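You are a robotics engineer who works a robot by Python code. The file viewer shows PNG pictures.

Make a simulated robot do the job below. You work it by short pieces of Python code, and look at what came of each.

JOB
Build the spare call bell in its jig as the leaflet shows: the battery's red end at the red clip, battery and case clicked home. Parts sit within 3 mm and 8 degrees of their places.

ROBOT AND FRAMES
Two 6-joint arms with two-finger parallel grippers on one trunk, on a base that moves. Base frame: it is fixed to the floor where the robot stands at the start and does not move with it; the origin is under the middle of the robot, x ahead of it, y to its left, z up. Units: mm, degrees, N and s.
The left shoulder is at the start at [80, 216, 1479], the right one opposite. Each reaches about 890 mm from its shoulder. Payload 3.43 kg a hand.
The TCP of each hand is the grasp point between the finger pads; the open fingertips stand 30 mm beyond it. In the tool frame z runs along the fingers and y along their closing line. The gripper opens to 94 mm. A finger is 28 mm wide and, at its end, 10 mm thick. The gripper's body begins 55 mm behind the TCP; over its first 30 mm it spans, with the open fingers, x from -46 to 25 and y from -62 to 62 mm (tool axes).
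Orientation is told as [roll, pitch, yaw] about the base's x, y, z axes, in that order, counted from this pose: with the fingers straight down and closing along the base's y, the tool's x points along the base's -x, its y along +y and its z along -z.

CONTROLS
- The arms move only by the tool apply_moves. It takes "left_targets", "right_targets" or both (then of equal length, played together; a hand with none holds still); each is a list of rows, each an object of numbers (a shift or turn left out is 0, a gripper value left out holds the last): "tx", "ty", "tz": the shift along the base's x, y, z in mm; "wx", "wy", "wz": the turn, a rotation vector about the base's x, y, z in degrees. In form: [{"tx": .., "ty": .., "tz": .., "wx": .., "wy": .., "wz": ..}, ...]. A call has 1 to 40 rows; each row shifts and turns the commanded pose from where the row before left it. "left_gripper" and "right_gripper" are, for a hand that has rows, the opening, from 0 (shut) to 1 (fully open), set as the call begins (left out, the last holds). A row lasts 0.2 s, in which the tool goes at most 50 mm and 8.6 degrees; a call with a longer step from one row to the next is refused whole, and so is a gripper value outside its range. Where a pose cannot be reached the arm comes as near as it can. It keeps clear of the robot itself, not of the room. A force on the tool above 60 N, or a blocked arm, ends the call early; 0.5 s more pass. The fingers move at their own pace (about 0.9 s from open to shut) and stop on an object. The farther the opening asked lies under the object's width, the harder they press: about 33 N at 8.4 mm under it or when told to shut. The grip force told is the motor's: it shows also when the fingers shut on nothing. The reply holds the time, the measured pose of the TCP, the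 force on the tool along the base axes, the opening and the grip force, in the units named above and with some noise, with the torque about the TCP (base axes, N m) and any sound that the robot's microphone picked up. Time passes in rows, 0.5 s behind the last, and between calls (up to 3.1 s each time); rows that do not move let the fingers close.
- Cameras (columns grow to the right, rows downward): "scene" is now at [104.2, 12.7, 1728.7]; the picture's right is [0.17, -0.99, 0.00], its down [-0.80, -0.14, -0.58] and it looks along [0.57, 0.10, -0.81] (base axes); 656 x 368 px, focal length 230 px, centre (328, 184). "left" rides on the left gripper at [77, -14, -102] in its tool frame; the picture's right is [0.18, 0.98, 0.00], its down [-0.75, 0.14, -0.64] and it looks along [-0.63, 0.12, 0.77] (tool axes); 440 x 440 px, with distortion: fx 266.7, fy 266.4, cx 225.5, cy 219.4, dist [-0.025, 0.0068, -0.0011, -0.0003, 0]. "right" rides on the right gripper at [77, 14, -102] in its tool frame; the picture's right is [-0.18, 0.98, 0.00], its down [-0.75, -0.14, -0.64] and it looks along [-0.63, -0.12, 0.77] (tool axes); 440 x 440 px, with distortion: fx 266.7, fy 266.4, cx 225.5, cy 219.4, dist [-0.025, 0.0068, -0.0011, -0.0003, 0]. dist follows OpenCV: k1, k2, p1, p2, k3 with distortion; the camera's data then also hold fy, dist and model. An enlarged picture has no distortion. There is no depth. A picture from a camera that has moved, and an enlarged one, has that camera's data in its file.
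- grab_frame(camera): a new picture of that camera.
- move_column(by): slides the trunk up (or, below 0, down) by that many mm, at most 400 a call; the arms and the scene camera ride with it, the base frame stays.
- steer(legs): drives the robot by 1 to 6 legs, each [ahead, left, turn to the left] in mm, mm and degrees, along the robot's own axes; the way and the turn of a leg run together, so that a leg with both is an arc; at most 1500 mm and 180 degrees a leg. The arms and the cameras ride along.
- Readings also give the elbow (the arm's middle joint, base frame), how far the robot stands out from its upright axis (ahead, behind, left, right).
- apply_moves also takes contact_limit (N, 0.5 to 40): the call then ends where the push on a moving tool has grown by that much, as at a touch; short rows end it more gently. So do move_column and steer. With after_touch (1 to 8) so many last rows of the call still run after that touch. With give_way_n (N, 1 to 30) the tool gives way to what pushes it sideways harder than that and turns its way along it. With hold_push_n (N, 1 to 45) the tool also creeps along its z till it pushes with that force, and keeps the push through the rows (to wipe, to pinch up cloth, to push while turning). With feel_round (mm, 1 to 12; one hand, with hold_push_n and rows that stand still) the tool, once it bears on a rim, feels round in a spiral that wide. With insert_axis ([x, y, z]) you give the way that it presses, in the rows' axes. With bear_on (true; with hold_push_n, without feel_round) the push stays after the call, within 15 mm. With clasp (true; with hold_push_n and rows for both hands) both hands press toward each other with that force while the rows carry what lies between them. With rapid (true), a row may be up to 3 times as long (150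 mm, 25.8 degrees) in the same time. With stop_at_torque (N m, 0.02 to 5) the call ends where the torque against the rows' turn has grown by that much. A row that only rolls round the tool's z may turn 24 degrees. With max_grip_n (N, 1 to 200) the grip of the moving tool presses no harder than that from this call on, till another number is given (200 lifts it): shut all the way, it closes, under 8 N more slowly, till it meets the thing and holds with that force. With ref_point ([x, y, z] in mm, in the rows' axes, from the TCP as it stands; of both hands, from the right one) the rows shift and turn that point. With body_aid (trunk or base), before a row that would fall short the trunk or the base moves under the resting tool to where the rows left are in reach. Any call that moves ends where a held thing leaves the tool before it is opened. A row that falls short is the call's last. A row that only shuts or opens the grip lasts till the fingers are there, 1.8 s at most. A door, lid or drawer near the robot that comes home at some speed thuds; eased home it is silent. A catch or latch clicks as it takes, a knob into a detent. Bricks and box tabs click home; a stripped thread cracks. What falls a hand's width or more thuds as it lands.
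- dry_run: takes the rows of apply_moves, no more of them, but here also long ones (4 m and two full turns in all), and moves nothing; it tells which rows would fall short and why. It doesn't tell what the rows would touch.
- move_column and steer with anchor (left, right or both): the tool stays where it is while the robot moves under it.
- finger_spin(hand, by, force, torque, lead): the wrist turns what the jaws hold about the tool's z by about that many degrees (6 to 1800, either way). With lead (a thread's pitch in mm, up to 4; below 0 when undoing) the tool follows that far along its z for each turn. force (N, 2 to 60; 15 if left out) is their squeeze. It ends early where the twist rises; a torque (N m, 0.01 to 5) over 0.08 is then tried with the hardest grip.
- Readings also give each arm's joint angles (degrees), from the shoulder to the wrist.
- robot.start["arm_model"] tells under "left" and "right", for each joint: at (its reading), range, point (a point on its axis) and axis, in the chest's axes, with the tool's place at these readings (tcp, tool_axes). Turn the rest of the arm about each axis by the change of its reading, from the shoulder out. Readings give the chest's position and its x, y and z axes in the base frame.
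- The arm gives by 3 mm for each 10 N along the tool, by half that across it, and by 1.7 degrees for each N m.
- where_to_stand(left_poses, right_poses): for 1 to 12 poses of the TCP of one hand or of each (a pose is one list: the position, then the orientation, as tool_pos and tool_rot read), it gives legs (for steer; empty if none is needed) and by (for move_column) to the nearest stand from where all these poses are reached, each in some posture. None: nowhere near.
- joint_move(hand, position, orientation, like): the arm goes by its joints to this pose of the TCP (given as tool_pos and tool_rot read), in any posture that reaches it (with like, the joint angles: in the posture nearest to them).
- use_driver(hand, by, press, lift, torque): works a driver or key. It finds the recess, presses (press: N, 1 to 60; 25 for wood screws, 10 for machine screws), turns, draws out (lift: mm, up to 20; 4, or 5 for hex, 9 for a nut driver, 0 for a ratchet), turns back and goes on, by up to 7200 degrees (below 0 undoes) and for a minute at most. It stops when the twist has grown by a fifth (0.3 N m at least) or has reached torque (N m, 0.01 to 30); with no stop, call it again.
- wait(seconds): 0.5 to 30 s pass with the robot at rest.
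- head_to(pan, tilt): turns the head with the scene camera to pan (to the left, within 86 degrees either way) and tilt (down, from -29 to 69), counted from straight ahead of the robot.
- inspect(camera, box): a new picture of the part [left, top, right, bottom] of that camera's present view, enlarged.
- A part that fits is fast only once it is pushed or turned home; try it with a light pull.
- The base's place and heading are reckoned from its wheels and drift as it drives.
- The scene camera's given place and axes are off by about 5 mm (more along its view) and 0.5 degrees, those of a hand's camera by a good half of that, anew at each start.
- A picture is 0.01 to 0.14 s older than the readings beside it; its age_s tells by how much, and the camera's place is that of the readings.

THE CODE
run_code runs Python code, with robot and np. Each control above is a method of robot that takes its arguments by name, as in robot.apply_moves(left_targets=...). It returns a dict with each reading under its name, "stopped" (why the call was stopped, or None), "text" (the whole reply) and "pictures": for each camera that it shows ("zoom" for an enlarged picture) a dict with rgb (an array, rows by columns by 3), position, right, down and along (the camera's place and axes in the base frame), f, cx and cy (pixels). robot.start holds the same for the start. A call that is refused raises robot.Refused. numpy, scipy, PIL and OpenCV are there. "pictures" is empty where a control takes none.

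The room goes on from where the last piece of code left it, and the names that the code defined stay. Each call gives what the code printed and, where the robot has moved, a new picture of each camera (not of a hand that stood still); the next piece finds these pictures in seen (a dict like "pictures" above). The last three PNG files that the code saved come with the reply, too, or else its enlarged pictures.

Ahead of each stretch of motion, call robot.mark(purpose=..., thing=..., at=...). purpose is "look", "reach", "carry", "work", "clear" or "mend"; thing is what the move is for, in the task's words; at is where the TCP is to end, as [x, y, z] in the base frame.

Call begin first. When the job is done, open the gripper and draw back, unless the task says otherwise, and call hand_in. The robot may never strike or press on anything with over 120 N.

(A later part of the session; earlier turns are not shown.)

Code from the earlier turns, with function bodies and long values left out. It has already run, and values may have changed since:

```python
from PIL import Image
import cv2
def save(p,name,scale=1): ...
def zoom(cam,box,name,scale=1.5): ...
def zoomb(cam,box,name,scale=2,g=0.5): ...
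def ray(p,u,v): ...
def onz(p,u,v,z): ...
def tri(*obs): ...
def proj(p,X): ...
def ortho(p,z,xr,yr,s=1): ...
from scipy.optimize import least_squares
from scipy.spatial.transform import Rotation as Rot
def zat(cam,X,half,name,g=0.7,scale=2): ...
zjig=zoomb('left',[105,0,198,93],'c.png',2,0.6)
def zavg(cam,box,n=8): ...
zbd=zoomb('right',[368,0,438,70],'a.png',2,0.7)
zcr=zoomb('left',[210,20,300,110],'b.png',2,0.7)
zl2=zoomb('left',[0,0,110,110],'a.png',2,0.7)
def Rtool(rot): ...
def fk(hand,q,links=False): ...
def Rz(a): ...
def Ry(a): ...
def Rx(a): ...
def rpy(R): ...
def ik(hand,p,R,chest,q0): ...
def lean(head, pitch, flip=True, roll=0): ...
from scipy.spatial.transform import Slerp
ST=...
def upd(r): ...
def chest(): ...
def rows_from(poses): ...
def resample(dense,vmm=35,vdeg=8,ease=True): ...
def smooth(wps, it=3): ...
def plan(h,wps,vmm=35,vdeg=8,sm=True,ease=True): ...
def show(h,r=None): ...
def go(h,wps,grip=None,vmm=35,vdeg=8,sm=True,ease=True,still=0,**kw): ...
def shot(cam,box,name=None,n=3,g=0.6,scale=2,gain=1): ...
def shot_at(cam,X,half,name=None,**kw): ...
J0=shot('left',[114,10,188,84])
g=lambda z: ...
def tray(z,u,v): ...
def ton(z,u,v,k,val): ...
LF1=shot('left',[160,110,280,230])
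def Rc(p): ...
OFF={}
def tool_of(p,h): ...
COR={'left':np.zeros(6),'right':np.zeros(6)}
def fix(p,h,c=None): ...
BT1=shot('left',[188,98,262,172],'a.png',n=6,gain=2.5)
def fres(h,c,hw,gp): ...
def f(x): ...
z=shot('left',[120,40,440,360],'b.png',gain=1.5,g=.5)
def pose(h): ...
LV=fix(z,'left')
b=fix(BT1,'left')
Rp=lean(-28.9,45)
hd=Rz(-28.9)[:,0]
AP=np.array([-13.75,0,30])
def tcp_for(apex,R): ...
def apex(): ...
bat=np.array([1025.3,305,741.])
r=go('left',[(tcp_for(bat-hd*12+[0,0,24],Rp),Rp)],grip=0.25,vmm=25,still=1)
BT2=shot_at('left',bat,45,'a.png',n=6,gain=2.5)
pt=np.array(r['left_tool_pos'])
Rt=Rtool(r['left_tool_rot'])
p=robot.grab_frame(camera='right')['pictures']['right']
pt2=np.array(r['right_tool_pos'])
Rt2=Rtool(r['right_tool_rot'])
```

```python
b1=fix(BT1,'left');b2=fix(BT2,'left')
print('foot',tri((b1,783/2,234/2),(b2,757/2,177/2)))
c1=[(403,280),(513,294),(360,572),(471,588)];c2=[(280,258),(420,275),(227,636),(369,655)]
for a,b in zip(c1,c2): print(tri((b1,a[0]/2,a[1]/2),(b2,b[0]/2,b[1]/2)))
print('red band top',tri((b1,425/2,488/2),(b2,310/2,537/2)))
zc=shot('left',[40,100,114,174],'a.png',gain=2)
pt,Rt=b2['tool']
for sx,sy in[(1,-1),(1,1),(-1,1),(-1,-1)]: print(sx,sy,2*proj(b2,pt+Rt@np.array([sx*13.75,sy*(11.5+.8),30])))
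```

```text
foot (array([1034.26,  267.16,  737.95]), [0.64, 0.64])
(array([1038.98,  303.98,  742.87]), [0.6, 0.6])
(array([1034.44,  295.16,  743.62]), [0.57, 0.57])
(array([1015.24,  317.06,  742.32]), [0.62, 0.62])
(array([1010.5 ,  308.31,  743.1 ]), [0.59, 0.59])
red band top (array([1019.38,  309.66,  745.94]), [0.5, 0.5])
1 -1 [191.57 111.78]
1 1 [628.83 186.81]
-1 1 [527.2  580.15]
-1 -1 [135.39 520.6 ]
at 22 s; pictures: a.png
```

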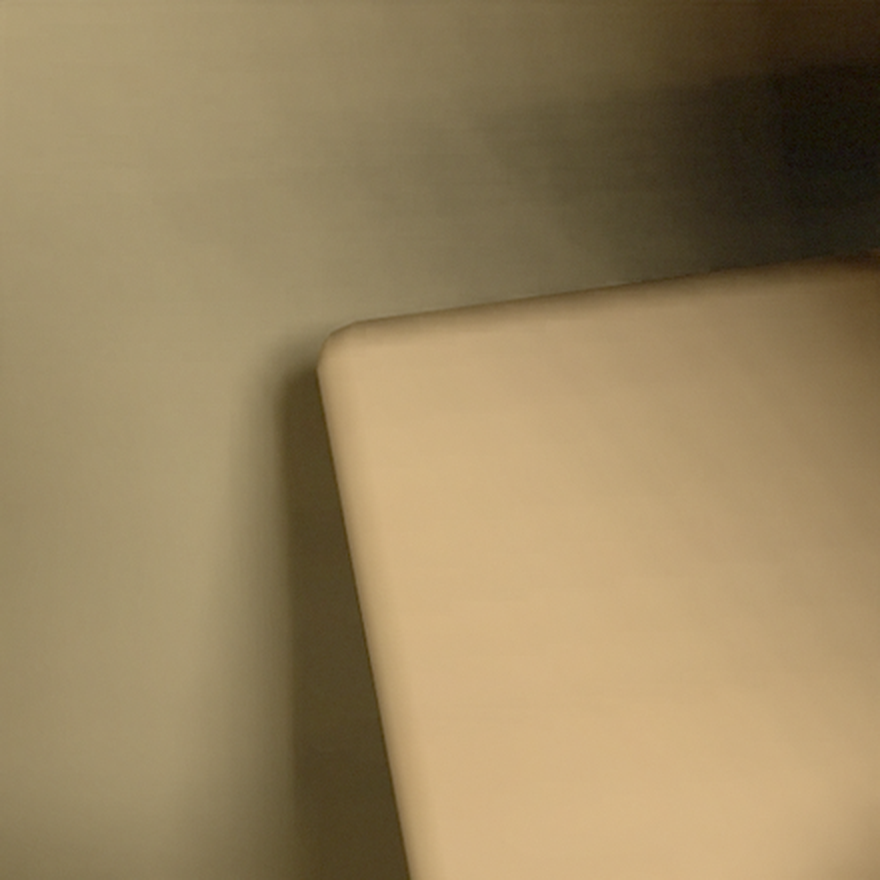

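```python
c=[onz(b2,u/2,v/2,742) for u,v in c2];bl=(c[0]+c[1])/2;rd=(c[2]+c[3])/2;bat=(bl+rd)/2
hb=np.degrees(np.arctan2(*(bl-rd)[[1,0]]));print(bat,hb,np.linalg.norm(bl-rd),np.linalg.norm(c[0]-c[1]))
Rp=lean(hb,45)
p0=pose('left')
P1=resample(smooth([p0,(tcp_for([bat[0],bat[1],752],Rp),Rp),(tcp_for([bat[0],bat[1],741],Rp),Rp)]),4.5,2,False)
P2=[(P1[-1][0]-[0,0,0.6*k],Rp) for k in range(1,13)]
r=upd(robot.apply_moves(left_targets=rows_from(P1+P2),contact_limit=2.5));show('left',r)
print('apex',apex(),rpy(pose('left')[1]))
BT3=shot_at('left',bat,50,'a.png',n=6,gain=2.5)
```

```text
[1025.27  306.46  742.  ] -28.93924567612798 27.47490895951138 10.056896842983837
left pos [1015.0, 317.2, 771.3] rot [0.3, 45.2, 151.4] F [0.5, 0.3, 1.0] M [0.02, 0.0, -0.01] w 23.0 g 0.1 q [30.8, 21.4, 0.0, 49.4, 46.8, -49.0, 104.7] chest [351.5, 20.1, 1380.3] t 25.3
   >> left joints allow a turn about the tool's z of: [270.0, -60.0]
   >> stopped in row 14 (left hand): the force on the tool changed by as much as was asked; the commanded pose now lies on the row's line, as far along as the tool got
   STOP stopped in row 14 (left hand): the force on the tool changed by as much as was asked; the commanded pose now lies on the row's line, as far along as the tool got
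apex [1024.38  305.04  738.66] [  0.4   45.1  151.32]
at 25 s; pictures: scene, left, a.png
```

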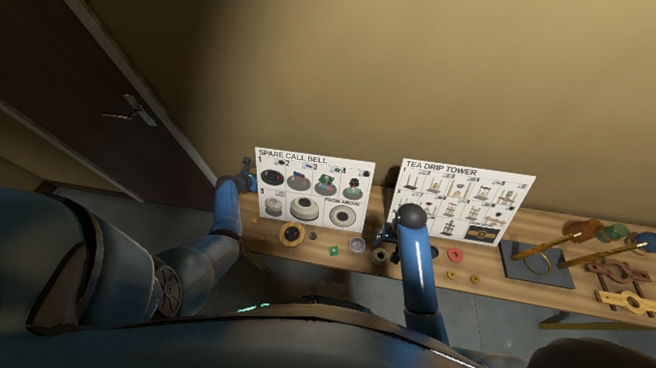

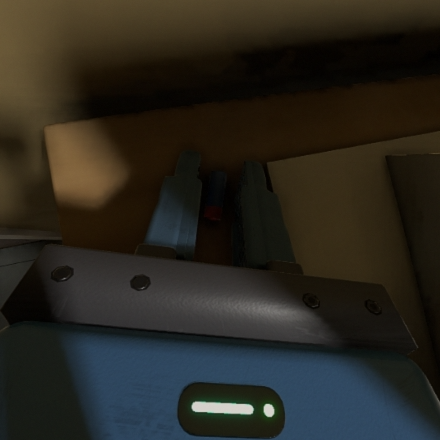

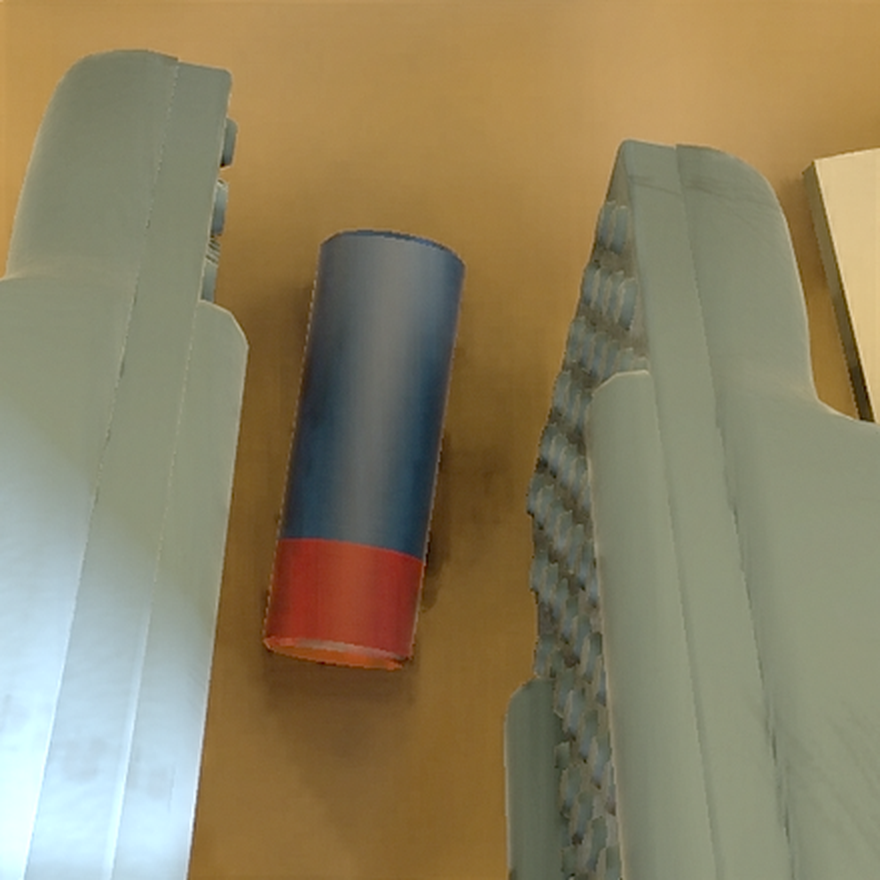

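```python
b3=fix(BT3,'left');c3=[(321,245),(466,262),(263,642),(412,660)]
print('foot',tri((b1,783/2,234/2),(b2,757/2,177/2),(b3,814/2,160/2)),tri((b2,757/2,177/2),(b3,814/2,160/2)))
for zt in(741,742,743,744):
    c=[onz(b3,u/2,v/2,zt) for u,v in c3];bl=(c[0]+c[1])/2;rd=(c[2]+c[3])/2;m=(bl+rd)/2
    print(zt,m,Rz(-hb)@(m-apex()),np.linalg.norm(bl-rd),np.linalg.norm(c[0]-c[1]),np.linalg.norm(c[2]-c[3]))
print(len(P1))
```

```text
foot (array([1033.45,  267.75,  740.51]), [0.32, 1.05, 0.77]) (array([1025.69,  283.65,  782.3 ]), [0.15, 0.15])
741 [1024.79  304.55  741.  ] [ 0.6  -0.23  2.34] 27.66067038769427 10.041574460561726 10.135015364616155
742 [1024.67  304.7   742.  ] [ 0.41 -0.15  3.34] 27.484172099499848 9.977500789236096 10.070345461912858
743 [1024.54  304.86  743.  ] [ 0.23 -0.08  4.34] 27.30767381130531 9.913427117910567 10.005675559209664
744 [1024.42  305.02  744.  ] [0.04 0.   5.34] 27.131175523110915 9.849353446585036 9.94100565650642
7
at 25 s; pictures: none, as the robot has not moved
```

```python
def fix2(p,h,tool,c=None):
    c=COR[h] if c is None else c
    pt,Rt=tool;q=dict(p);q['position']=pt+Rt@(OFF[h][0]+c[:3])
    M=Rt@Rot.from_rotvec(np.radians(c[3:])).as_matrix()@OFF[h][1]
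    q['right'],q['down'],q['along']=M.T;q['tool']=(pt,Rt);return q
T1=(np.array([942.1,366.3,886.0]),Rtool([0.2,45.2,151.9]));T2=(np.array([1005.3,321.4,796.8]),Rtool([-0.2,45.0,151.1]));T3=(np.array([1015.0,317.2,771.3]),Rtool([0.3,45.2,151.4]))
for name,(a1,a2,a3),zt in[('cam',(b1,b2,b3),742),('tcp',(fix2(BT1,'left',T1),fix2(BT2,'left',T2),fix2(BT3,'left',T3)),743.5)]:
    print(name)
    for a,cc,ft in[(a1,c1,(783,234)),(a2,c2,(757,177)),(a3,c3,(814,160))]:
        c=[onz(a,u/2,v/2,zt) for u,v in cc];bl=(c[0]+c[1])/2;rd=(c[2]+c[3])/2;m=(bl+rd)/2
        F=onz(a,ft[0]/2,ft[1]/2,zt-2)
        print('  ',m,round(np.linalg.norm(bl-rd),2),round(np.degrees(np.arctan2(*(bl-rd)[[1,0]])),2),F,np.linalg.norm(F-m))
for B,T in[(BT1,T1),(BT2,T2),(BT3,T3)]: print(T[1].T@(B['position']-T[0]),np.degrees(Rot.from_matrix(T[1].T@Rc(B)@OFF['left'][1].T).as_rotvec()))
```

```text
cam
   [1024.82  305.34  742.  ] 27.53 -28.87 [1033.39  267.34  740.  ] 39.00288437327196
   [1025.27  306.46  742.  ] 27.47 -28.94 [1034.    268.55  740.  ] 38.956156734657505
   [1024.67  304.7   742.  ] 27.48 -29.29 [1033.34  266.76  740.  ] 38.972259084237166
tcp
   [1025.63  310.19  743.5 ] 27.51 -28.82 [1034.25  272.25  741.5 ] 38.9521808273582
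   [1024.77  310.79  743.5 ] 27.56 -28.82 [1033.64  272.78  741.5 ] 39.08329526620909
   [1025.42  311.14  743.5 ] 27.54 -29.15 [1034.21  273.16  741.5 ] 39.03506919771617
[  78.09  -13.15 -101.5 ] [-0.09 -0.16 -0.01]
[ 78.46 -13.92 -99.83] [-0.12 -0.29  0.08]
[  77.87  -11.56 -100.32] [-0.15 -0.1   0.05]
at 25 s; pictures: none, as the robot has not moved
```

```python
def pose(h): return np.array(ST[h+'_tool_pos'],float),Rtool(ST[h+'_tool_rot'])
def FX(z,h): return fix2(z,h,z['tool'])
r=upd(robot.apply_moves(left_targets=[{'tz':0.2},{'tz':0},{'tz':0}],left_gripper=0));show('left',r)
BT4=shot('left',[170,145,270,245],'a.png',n=6,gain=3)
```

```text
left pos [1015.0, 317.4, 771.3] rot [0.3, 45.2, 151.3] F [0.4, 0.5, 1.6] M [0.01, -0.02, 0.01] w 8.4 g 32.9 q [30.8, 21.3, 0.0, 49.4, 46.7, -48.9, 104.7] chest [351.6, 20.2, 1380.3] t 26.7
   >> left_mean force: [0.15, 0.34, 1.07]
   >> right_mean force: [-0.03, -0.2, 0.27]
   >> left joints allow a turn about the tool's z of: [270.0, -60.0]
at 27 s; pictures: scene, left, a.png
```

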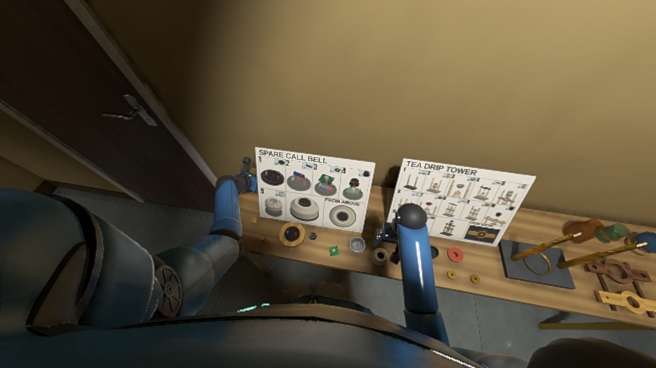

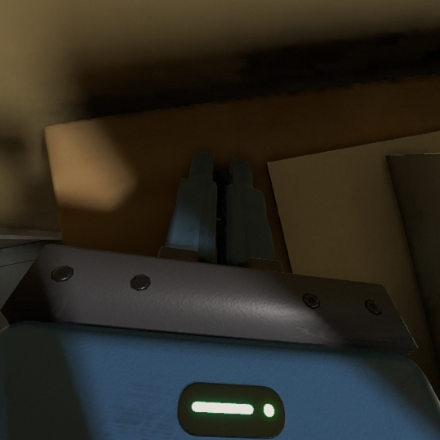

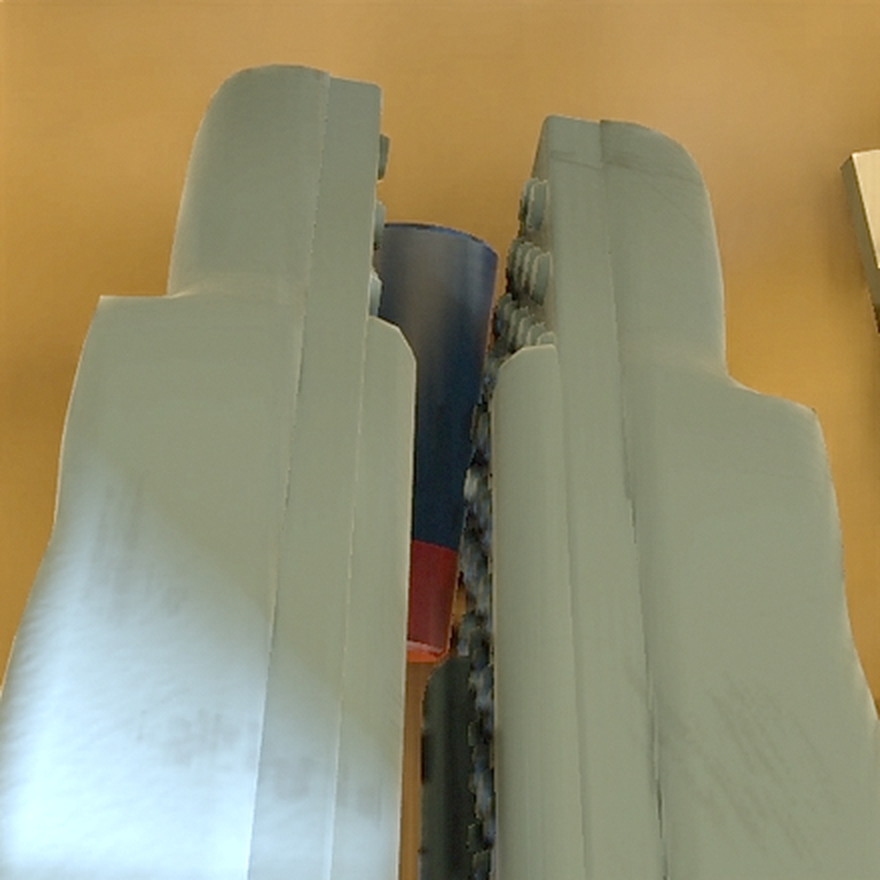

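```python
O=np.array([843,300,737.]);TU=Rz(-8.55)
HP=np.array([[x,y,z] for x in(-14,14) for y in(-20,20) for z in(30,-20)]+[[x,y,z] for x in(-46,25) for y in(-55,55) for z in(-55,-90,-125)]+[[x,y,z] for x in(55,105) for y in(-40,15) for z in(-80,-135)]+[[x,y,z] for x,y in((48,0),(-48,0),(0,48),(0,-48)) for z in(-160,-205,-240)],float)
def clear(p,R):
    X=(p+HP@R.T-O)@TU
    s=np.clip(X[:,0]*.5+X[:,2]*.866,0,300);w=np.clip(X[:,1],-420,0)
    d=np.linalg.norm(X-np.stack([s*.5,w,s*.866],1),axis=1)
    return round(d.min()),round(X[:,2].min())
def wfk(h,q):
    c,hd_=chest();P_,R_=fk(h,q);return c+Rz(hd_)@P_,Rz(hd_)@R_
def jpath(h,wps,seeds):
    qs=[ik(h,*pose(h),chest(),ST[h+'_joint angles'])[0]]
    for (p,R),s_ in zip(wps,seeds):
        q,e,m=ik(h,p,R,chest(),qs[-1] if s_ is None else s_);print(q,e,m);qs.append(q)
    for _ in range(3):
        n=[qs[0]]
        for i,(a,b) in enumerate(zip(qs[:-1],qs[1:])):
            if i>0:n.append(a*.75+b*.25)
            if i<len(qs)-2:n.append(a*.25+b*.75)
        qs=n+[qs[-1]]
    d=[]
    for a,b in zip(qs[:-1],qs[1:]): d+=[wfk(h,a+(b-a)*t) for t in np.arange(0,1,.1)]
    return d+[wfk(h,qs[-1])]
j=fix(zjig,'left')
print(onz(j,306/2,465/2,765),onz(j,543/2,519/2,765))
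Rq=lean(80.5,45)
a0=apex();print(a0)
dense=jpath('left',[(tcp_for(a0+[-8,5,30],Rp),Rp),(tcp_for([865,385,855],Rp),Rp),(tcp_for([765,152,822],Rq),Rq)],[None,None,[-29,2,0,90,-42,-110,-70]])
PL=resample(dense,32,8.3);print(len(PL))
for p,R in PL[::2]: print(p+R@AP,clear(p,R))
rows=rows_from(PL)
print(robot.dry_run(left_targets=rows[:40])['text'])
```

```text
[762.91 145.14 765.  ] [768.45 177.42 765.  ]
[1025.1   311.69  740.4 ]
[ 31.72  17.84   0.    60.45  42.52 -54.91 110.62] 0.0 58.4
[ 51.61   0.02   0.    98.89  42.39 -83.48 109.6 ] 0.0 31.5
[ -29.85   -0.43    0.     93.5   -41.81 -112.72  -70.33] 0.0 2.3
38
[1025.1   311.69  740.4 ] (16, 3)
[1003.23  329.42  775.9 ] (23, 39)
[955.88 358.59 805.66] (48, 68)
[909.37 358.41 820.53] (39, 82)
[888.75 339.16 815.76] (17, 75)
[875.   320.12 808.36] (12, 66)
[865.03 301.76 800.21] (1, 58)
[855.48 284.94 793.25] (1, 51)
[846.58 269.28 787.41] (4, 46)
[837.97 254.75 782.91] (9, 43)
[829.94 240.97 779.58] (14, 42)
[821.65 228.35 778.  ] (22, 40)
[813.32 216.7  778.18] (31, 39)
[805.52 205.43 779.72] (40, 39)
[797.73 194.85 783.15] (36, 41)
[790.   184.78 788.62] (35, 47)
[782.34 174.93 796.27] (38, 55)
[774.73 165.04 806.15] (45, 66)
[766.93 154.66 818.6 ] (58, 81)
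every row is in reach
at 27 s; pictures: scene
```

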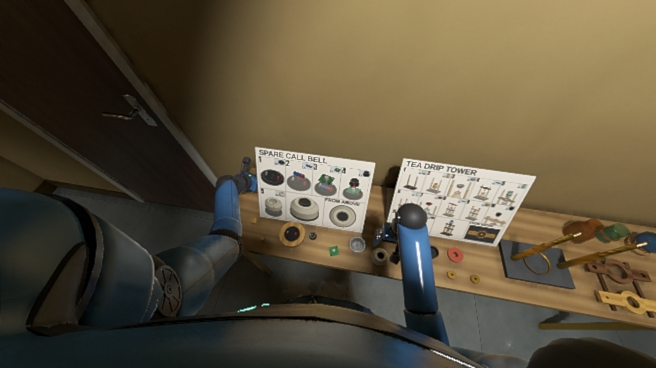

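```python
from scipy.interpolate import PchipInterpolator
qa=np.array([51.61,0.02,0,98.89,42.39,-83.48,109.6]);qb=np.array([-29.85,-0.43,0,93.5,-41.81,-112.72,-70.33])
kn=[0,1,2,3,6,9,15,24,32,39]
pts=[a0,a0+[-1,.5,6],a0+[-7,4,21],a0+[-22,14,42],[935,367,835],[860,382,852],[775,335,852],[745,245,848],[750,188,838],[765,160,822]]
sp=PchipInterpolator(kn,np.array(pts,float))
Rs=Rot.from_matrix([wfk('left',qa+(qb-qa)*t)[1] for t in np.linspace(0,1,101)])
ang=np.r_[0,np.cumsum(np.degrees((Rs[1:]*Rs[:-1].inv()).magnitude()))];print(ang[-1])
w=np.r_[np.zeros(5),.3,.7,np.ones(31),.5];cum=np.clip(np.r_[0,np.cumsum(w)]/w.sum()*ang[-1],0,ang[-1]);sl=Slerp(ang,Rs)
PL=[(tcp_for(sp(i),sl(cum[i]).as_matrix()),sl(cum[i]).as_matrix()) for i in range(40)];PL[0]=pose('left')
q=ST['left_joint angles']
for i,(p,R) in enumerate(PL):
    q,e,m=ik('left',p,R,chest(),q)
    if i%2==1: print(i,p+R@AP,clear(p,R),q,m)
rows=rows_from(PL)
print(max(np.linalg.norm([x['wx'],x['wy'],x['wz']]) for x in rows),max(np.linalg.norm([x['tx'],x['ty'],x['tz']]) for x in rows))
print(robot.dry_run(left_targets=rows)['text'])
```

```text
260.5226193928013
1 [1024.1   312.19  746.4 ] (16, 9) [ 30.86  20.88   0.    51.2   45.6  -49.88 105.94] 49.2
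3 [1003.1   325.69  782.4 ] (20, 45) [ 33.5   15.34   0.    66.32  41.57 -58.6  111.78] 56.4
5 [959.35 355.54 821.87] (49, 85) [ 39.74   9.64   0.    81.3   40.5  -69.69 113.31] 45.3
7 [909.13 374.15 843.21] (55, 105) [ 45.14   5.66   0.    91.47  39.04 -80.58 106.27] 34.4
9 [860. 382. 852.] (78, 112) [ 48.58   2.8    0.    98.78  35.61 -91.15  91.84] 23.9
11 [823.88 373.69 852.  ] (90, 110) [ 48.7   -0.3    0.   104.3   31.36 -97.59  77.93] 17.4
13 [793.75 354.93 852.  ] (98, 110) [  46.5    -4.07    0.    109.98   26.56 -102.03   65.09] 13.0
15 [775. 335. 852.] (109, 110) [  42.31   -6.8     0.    114.06   21.37 -104.89   53.34] 10.1
17 [764.4  315.97 851.72] (112, 110) [  36.78   -8.49    0.    116.65   15.99 -106.87   42.43] 8.1
19 [755.54 294.9  850.99] (118, 111) [  30.13  -10.04    0.    118.66   10.5  -108.29   32.36] 6.7
21 [749.03 273.58 849.92] (122, 111) [  22.67  -11.03    0.    119.77    4.99 -109.53   22.98] 5.5
23 [745.47 253.78 848.66] (125, 111) [  14.99  -11.19    0.    119.77   -0.46 -110.89   13.74] 4.1
25 [745.11 236.76 847.24] (125, 108) [   7.73  -10.49    0.    118.68   -5.88 -112.37    4.01] 2.6
27 [745.89 220.83 845.2 ] (126, 105) [   0.8    -9.39    0.    116.77  -11.26 -113.7    -6.13] 1.3
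29 [747.27 206.17 842.61] (115, 101) [  -5.67   -8.07    0.    114.21  -16.63 -114.75  -16.75] 0.2
31 [749.04 193.44 839.6 ] (100, 98) [ -11.54   -6.68    0.    111.11  -22.02 -115.38  -27.9 ] -0.4
33 [751.2  183.02 836.26] (88, 94) [ -16.8    -5.33    0.    107.6   -27.43 -115.46  -39.48] -0.5
35 [754.77 173.86 832.14] (77, 91) [ -21.58   -3.92    0.    103.47  -32.81 -114.88  -51.18] 0.1
37 [759.52 166.07 827.33] (70, 88) [ -25.88   -2.52    0.     98.78  -38.17 -113.63  -62.83] 1.4
39 [765. 160. 822.] (63, 85) [ -28.83   -1.23    0.     94.38  -42.09 -112.09  -71.21] 2.9
8.015939708266698 34.22059535368318
left hand would fall short: row 32 (row 32: joint 5 at its end (1 is at the shoulder); short by 7.0 mm and 8.0 degrees; another posture of the arm reaches the last pose; with body_aid the robot looks for a place from which the rows are in reach)
at 27 s; pictures: scene
```

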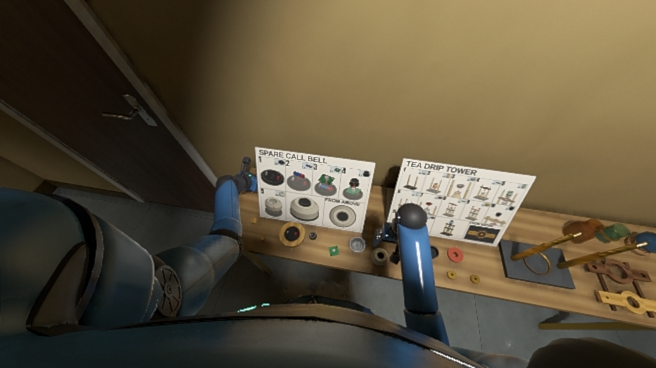

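```python
pts=[a0,a0+[-1,.5,6],a0+[-7,5,21],a0+[-22,16,42],[935,367,833],[860,382,846],[780,335,843],[752,245,828],[755,188,816],[765,160,808]]
sp=PchipInterpolator(kn,np.array(pts,float))
PL=[(tcp_for(sp(i),sl(cum[i]).as_matrix()),sl(cum[i]).as_matrix()) for i in range(40)];PL[0]=pose('left')
print(min(clear(p,R)[0] for p,R in PL[5:]),min(clear(p,R)[1] for p,R in PL[5:]))
rows=rows_from(PL)
t=robot.dry_run(left_targets=rows)['text'];print(t)
if t.startswith('every'):
    robot.mark(purpose='carry',thing='battery',at=list(tcp_for([765,160,763],Rq)))
    r=upd(robot.apply_moves(left_targets=rows));show('left',r);print(apex())
    JA=shot_at('left',[765,160,760],60,'a.png',n=4,gain=1.5)
    SA=shot_at('scene',[765,160,775],30,'b.png',n=4)
```

```text
49 71
every row is in reach
left pos [762.2, 147.1, 838.1] rot [-0.1, 44.9, -99.5] F [-1.1, 0.3, 0.0] M [0.02, -0.01, -0.03] w 8.4 g 33.0 q [-28.9, -1.1, 0.0, 91.9, -41.4, -110.4, -69.3] chest [351.6, 20.2, 1380.3] t 35.0
   >> left joints allow a turn about the tool's z of: [100.0, -240.0]
[764.04 158.39 807.14]
at 35 s; pictures: scene, left, a.png, b.png
```

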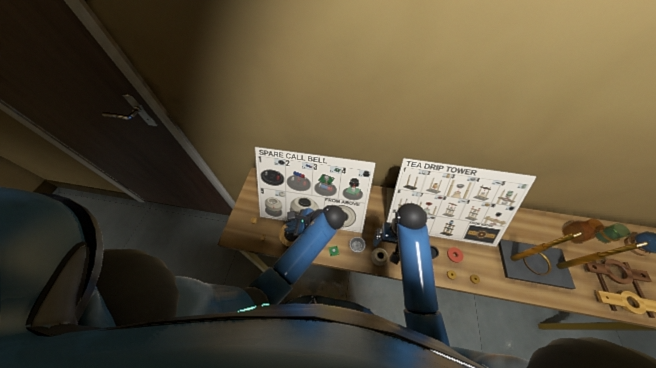

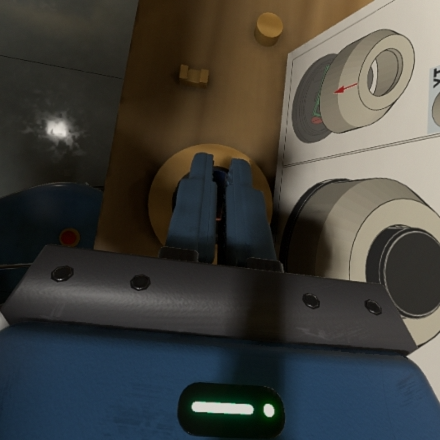

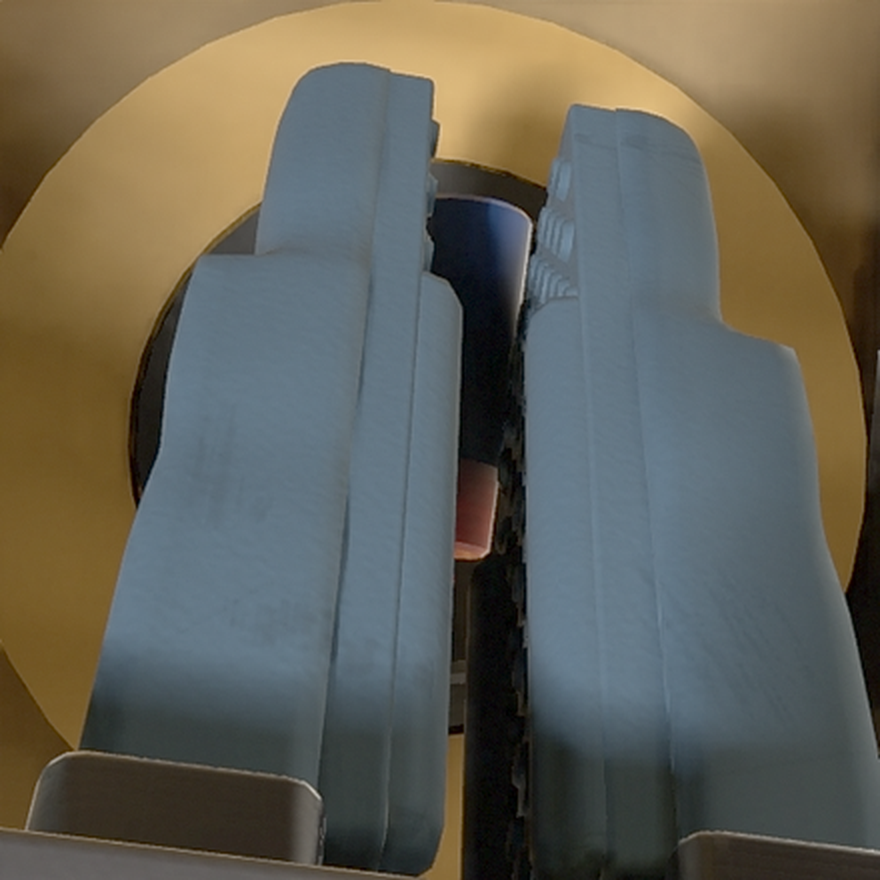

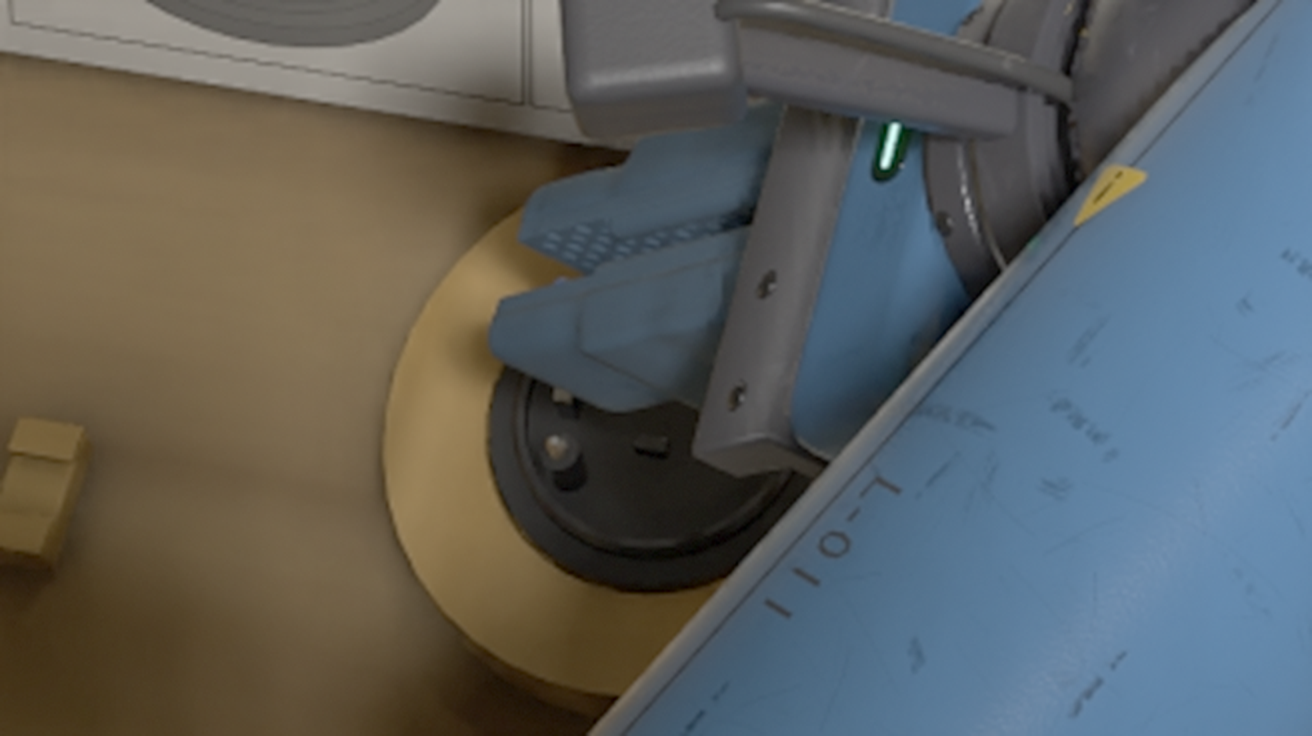

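```python
from scipy.ndimage import map_coordinates,gaussian_filter1d
def samp(p,X):
    uv=proj(p,X);im=p['f32'] if 'f32' in p else p['rgb'].astype(float)
    im=255*(im/255)**.6
    v=np.stack([map_coordinates(im[...,k],[uv[...,1]-.5,uv[...,0]-.5],order=1,cval=np.nan) for k in range(3)],-1);return v
def circ_edges(p,c,R,z,win=2,angs=None,thr=8,ok=None):
    angs=np.arange(0,360,2.) if angs is None else np.array(angs,float)
    rr=np.arange(-win,win,.04)+R;a=np.radians(angs)[:,None]
    X=np.stack([c[0]+rr*np.cos(a),c[1]+rr*np.sin(a),np.full((len(angs),len(rr)),z)],-1)
    v=samp(p,X);g=np.linalg.norm(gaussian_filter1d(v,3,axis=1,order=1),axis=2)/.04
    out=[]
    for i in range(len(angs)):
        if np.isnan(g[i]).any():continue
        k=g[i].argmax()
        if g[i,k]<thr or k<4 or k>len(rr)-5: continue
        if ok is not None and not ok(v[i,0],v[i,-1]): continue
        out.append(X[i,k])
    return np.array(out)
def fitc(E,R=None):
    c0=E[:,:2].mean(0)
    A=np.c_[2*E[:,:2]-2*c0,np.ones(len(E))];x=np.linalg.lstsq(A,((E[:,:2]-c0)**2).sum(1),rcond=None)[0]
    x0=np.r_[x[:2]+c0,np.sqrt(x[2]+x[:2]@x[:2])]
    f=lambda x:np.linalg.norm(E[:,:2]-x[:2],axis=1)-(x[2] if R is None else R)
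    s=least_squares(f,x0,loss='soft_l1',f_scale=.2);s=least_squares(f,s.x,loss='cauchy',f_scale=.1)
    return s.x,round(float(np.median(np.abs(s.fun))),3),len(E)
def fit_circle(p,c,R,z,win=2.5,**kw):
    for w_ in(win,1.0):
        E=circ_edges(p,c,R,z,w_,**kw);x,e,n=fitc(E);c=x[:2];R=x[2]
    return x,e,n
def oview(p,c,z,half,s,name=None,head=0,g=.55,gain=1.,marks=()):
    t=np.arange(half,-half,-1/s)-.5/s;A,B=np.meshgrid(t,t,indexing='ij')
    X=np.stack([A,B,0*A],-1)@Rz(head).T+[c[0],c[1],z]
    uv=(proj(p,X)-.5).astype(np.float32);src=(255*np.clip(gain*(p['f32'] if 'f32' in p else p['rgb'])/255.,0,1)**g).astype(np.uint8)
    im=cv2.remap(src,uv[...,0],uv[...,1],cv2.INTER_CUBIC)
    m=int(half*s);cv2.drawMarker(im,(m,m),(0,255,255),cv2.MARKER_CROSS,14,1)
    for R in marks: cv2.circle(im,(m,m),int(round(R*s)),(0,255,255),1)
    if name: Image.fromarray(im).save(name)
    return im
JB=shot('left',[140,135,284,279],n=4)
j0=FX(J0,'left');jb=FX(JB,'left');ja=FX(JA,'left');jj=fix2(zjig,'left',J0['tool'])
wood=lambda a,b:a[0]>a[2]*1.25
for z in(752,756,760):
    print(z,'far',fit_circle(jj,[767,159],50,z),'near',fit_circle(jb,[767,159],50,z,win=4,ok=wood))
oview(jb,[767,159],757,60,7,'a.png');oview(j0,[767,159],757,36,14,'b.png')
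```

```text
752 far (array([762.02, 159.1 ,  50.41]), 0.045, 180) near (array([767.18, 161.38,  50.62]), 0.042, 131)
756 far (array([761.49, 160.02,  49.93]), 0.039, 180) near (array([766.83, 160.84,  49.67]), 0.041, 131)
760 far (array([765.79, 159.27,  49.89]), 0.556, 80) near (array([766.49, 160.3 ,  48.73]), 0.045, 130)
at 35 s; pictures: a.png, b.png
```

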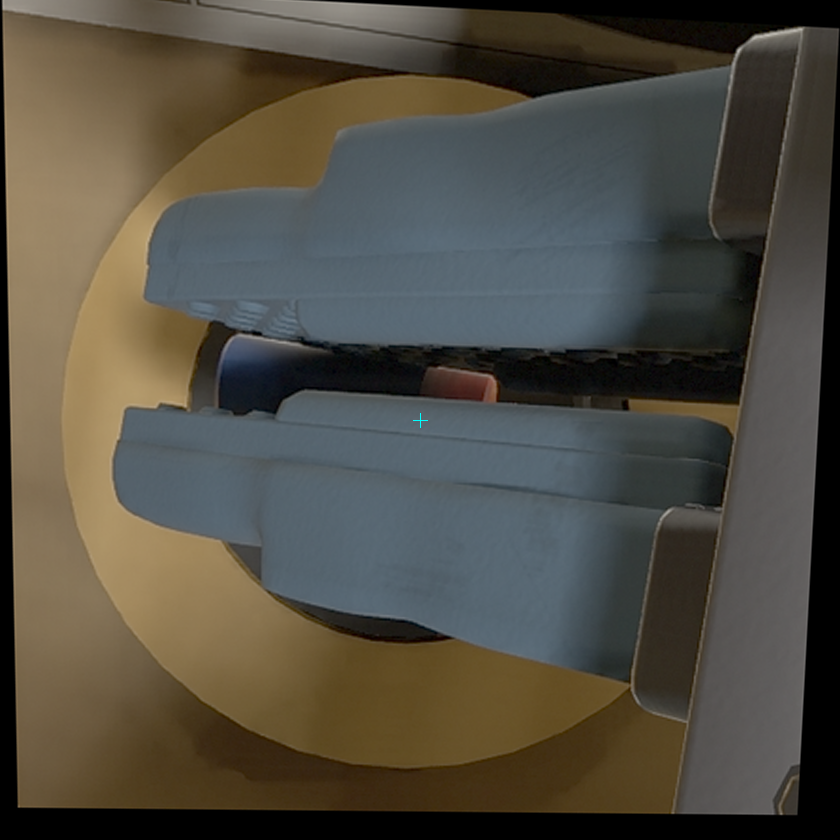

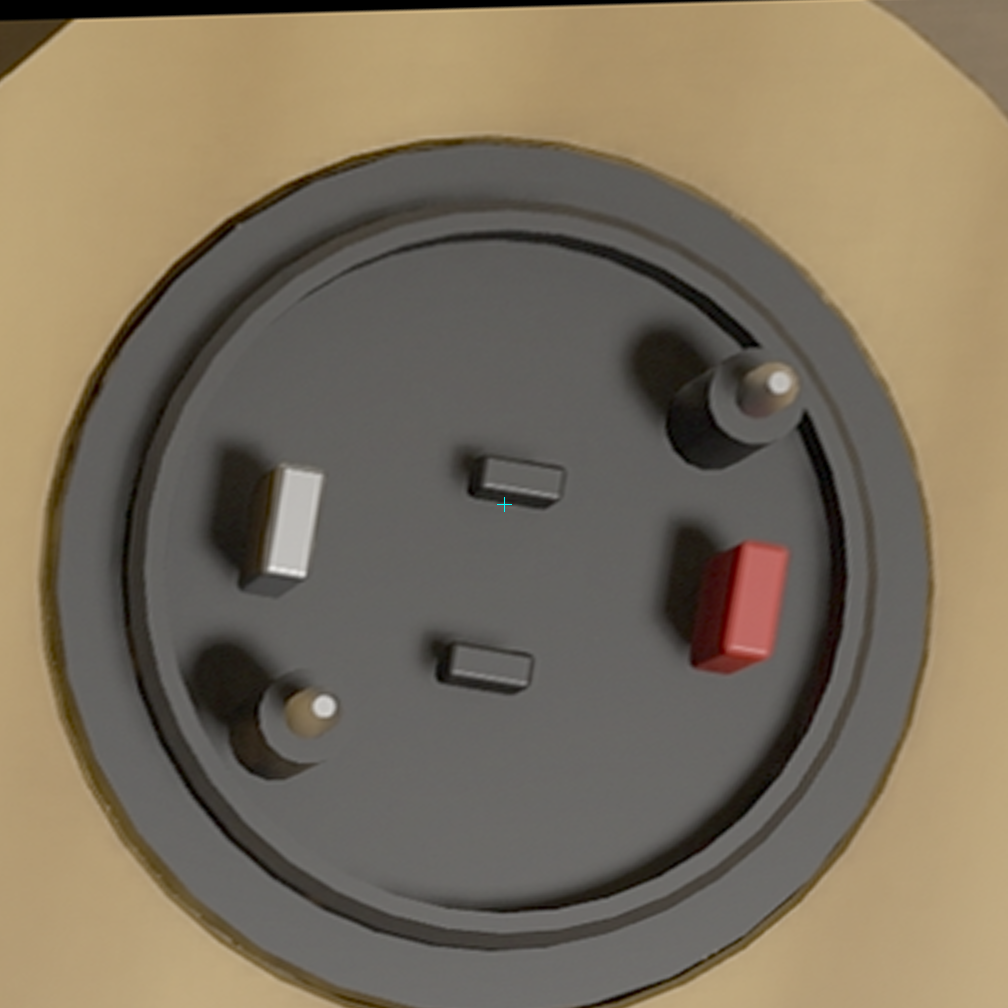

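```python
ZJ=754.6
xj=fit_circle(jb,[767,161],50,ZJ,ok=wood);print('jig',xj)
print('base edge near',fit_circle(ja,[767,161],31.3,ZJ,win=1.2,ok=lambda a,b:b[0]>b[2]*1.3 and abs(a[0]-a[2])<14 and a.mean()<80))
DS=shot('left',[170,5,300,135],n=3);ds=FX(DS,'left');cr=fix2(zcr,'left',J0['tool'])
d1=fit_circle(ds,onz(ds,(269-170)*440/130,(26-5)*440/130,752.4),12,752.4,win=3);d0=fit_circle(cr,onz(cr,553/2,767/2,753.2),12,753.2)
x0=fit_circle(jj,[761.5,160],50,755.4)
h1=np.degrees(np.arctan2(*(d1[0]-xj[0])[[1,0]]));h0=np.degrees(np.arctan2(*(d0[0]-x0[0])[[1,0]]))
print(d1,d0,x0,h1,h0,np.linalg.norm((d1[0]-xj[0])[:2]),np.linalg.norm((d0[0]-x0[0])[:2]))
# battery in tool frame from the picture before closing
a3=fix2(BT3,'left',T3);az=(T3[0]+T3[1]@AP)[2]
c=[onz(a3,u/2,v/2,az+4.8) for u,v in c3];bl=(c[0]+c[1])/2;rd=(c[2]+c[3])/2
BC=T3[1].T@((bl+rd)/2-T3[0]);BA=T3[1].T@(bl-rd);print(BC,BA,np.linalg.norm(BA));BC[1]=0;BA[1]=0;BA/=np.linalg.norm(BA)
def draw(p,lines,name,scale=2.4,gain=1.5,g=.5):
    im=cv2.resize((255*np.clip(gain*p['f32']/255,0,1)**g).astype(np.uint8),None,fx=scale,fy=scale,interpolation=cv2.INTER_CUBIC)
    for X,col in lines: cv2.polylines(im,[np.round((proj(p,np.array(X))*scale-.5)*16).astype(np.int32)],True,col,1,cv2.LINE_AA,4)
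    if name: Image.fromarray(im).save(name)
    return im
def ring(c,ax,R,n=48):
    ax=np.array(ax,float);e1=np.cross(ax,[.3,.5,.8]);e1/=np.linalg.norm(e1);e2=np.cross(ax,e1);t=np.linspace(0,2*np.pi,n)[:,None]
    return np.array(c)+R*(np.cos(t)*e1+np.sin(t)*e2)
def batlines(p):
    pt,Rt=p['tool'];c=pt+Rt@BC;ax=Rt@BA
    return [(ring(c+ax*s_,ax,4.97),(0,255,0)) for s_ in(-13.6,13.6)]
JC=shot('left',[183,155,263,235],n=4);jc=FX(JC,'left')
draw(jc,batlines(jc),'a.png')
oview(ds,d1[0],752.4,20,12,'b.png',marks=[d1[0][2]])
```

```text
jig (array([766.96, 161.03,  50.  ]), 0.042, 131)
base edge near (array([766.9 , 161.12,  31.95]), 0.02, 43)
(array([823.72, 322.27,  11.86]), 0.04, 180) (array([818.99, 322.33,  11.93]), 0.043, 180) (array([761.57, 159.88,  50.  ]), 0.041, 180) 70.60601883018192 70.5302613997174 170.94194332485708 172.30047545064897
[-10.25   0.06  26.71] [19.19  0.16 19.33] 27.235088169669165
at 35 s; pictures: a.png, b.png
```

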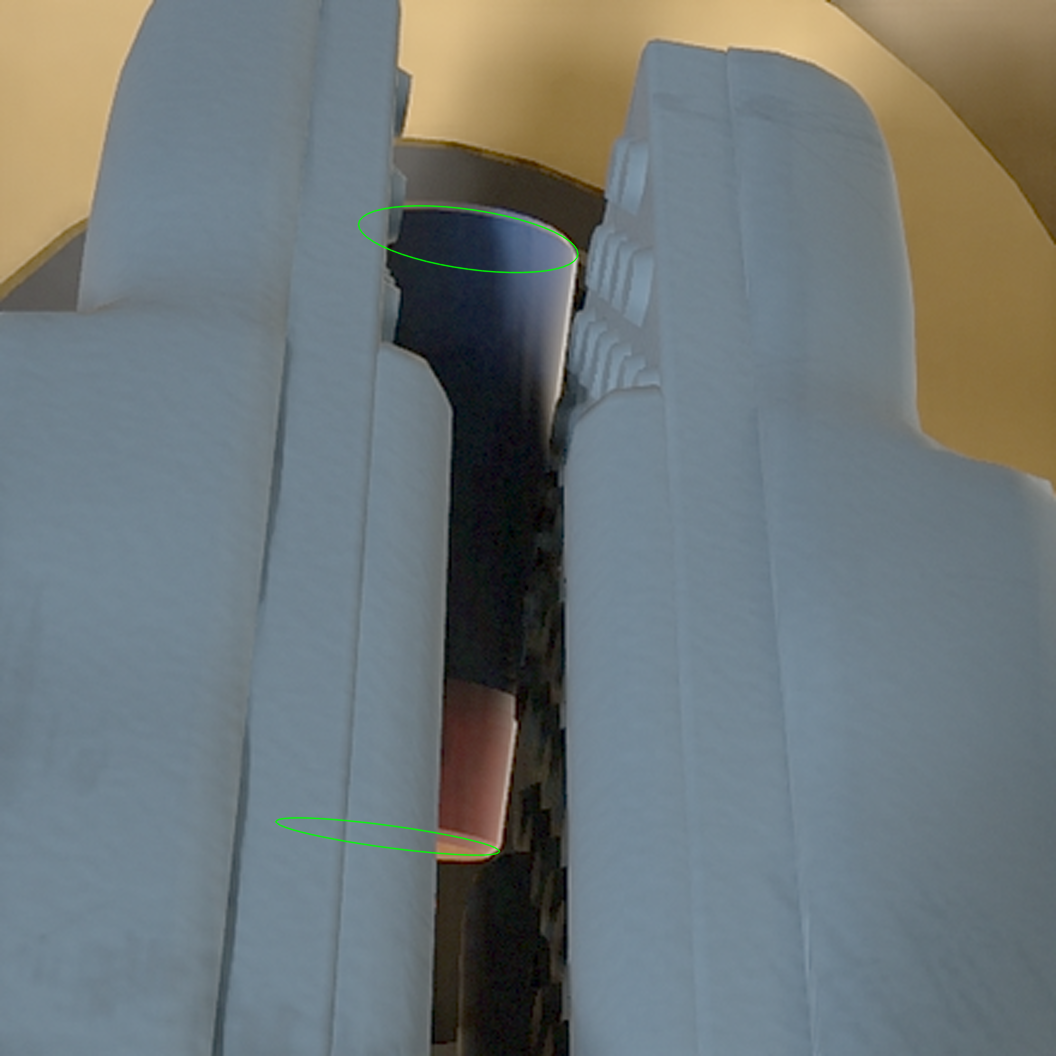

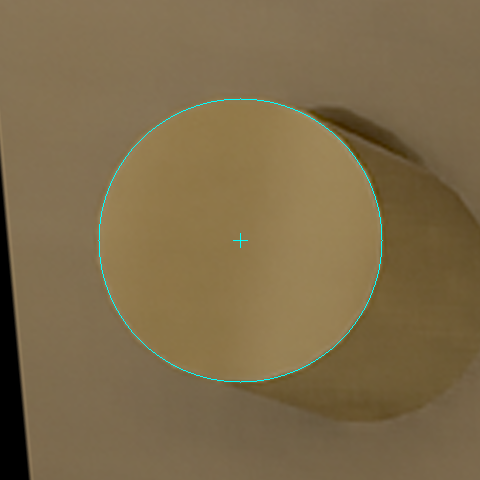

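```python
HB=80.35;Rq=lean(HB,45.2)
def bat_now(): p,R=pose('left');return p+R@BC
r=go('left',[(np.array([766.96,161.03,774.5])-Rq@BC,Rq)],vmm=12,still=1)
def look_seat(name='a.png'):
    JB=shot('left',[125,115,305,295],n=4);jb=FX(JB,'left')
    c=bat_now()[:2]
    x,e,n=fit_circle(jb,c,50,ZJ,win=3,ok=wood)
    z=jb['position'][2]-(jb['position'][2]-ZJ)*50/x[2]
    x,e,n=fit_circle(jb,x[:2],50,z,ok=wood);print('jig',x,z,e,n)
    print('battery',bat_now(),'seat-battery (a,b,z)',Rz(-HB)@(np.r_[x[:2],z+7.6]-bat_now()))
    JC=shot('left',[165,140,275,250],n=4);jc=FX(JC,'left')
    L=batlines(jc)
    for s_ in(-1,1):
        L.append((np.array([[s_*14.65,-4,0],[s_*17.9,-4,0],[s_*17.9,4,0],[s_*14.65,4,0]])@Rz(HB).T+[x[0],x[1],z+12.5],(255,255,0)))
    im=np.hstack([draw(jc,L,None,gain=2.5)[:,250:800],draw(jc,[],None,gain=2.5)[:,250:800]]);Image.fromarray(im).save(name)
    return np.r_[x[:2],z]
S=look_seat()
SA=shot_at('scene',[765,160,765],22,'b.png',n=4,gain=1.5)
```

```text
left pos [766.0, 151.3, 801.3] rot [-0.3, 45.5, -100.2] F [-0.1, 0.9, 0.7] M [0.01, -0.01, 0.02] w 8.4 g 32.6 q [-28.5, 0.1, 0.0, 83.5, -40.7, -104.9, -65.4] chest [351.6, 19.6, 1380.8] t 36.3
   >> left joints allow a turn about the tool's z of: [100.0, -230.0]
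jig [767.35 162.8   50.  ] 754.065290674592 0.044 135
battery [767.96 163.01 775.27] seat-battery (a,b,z) [ -0.31   0.57 -13.6 ]
at 36 s; pictures: scene, left, a.png, b.png
```

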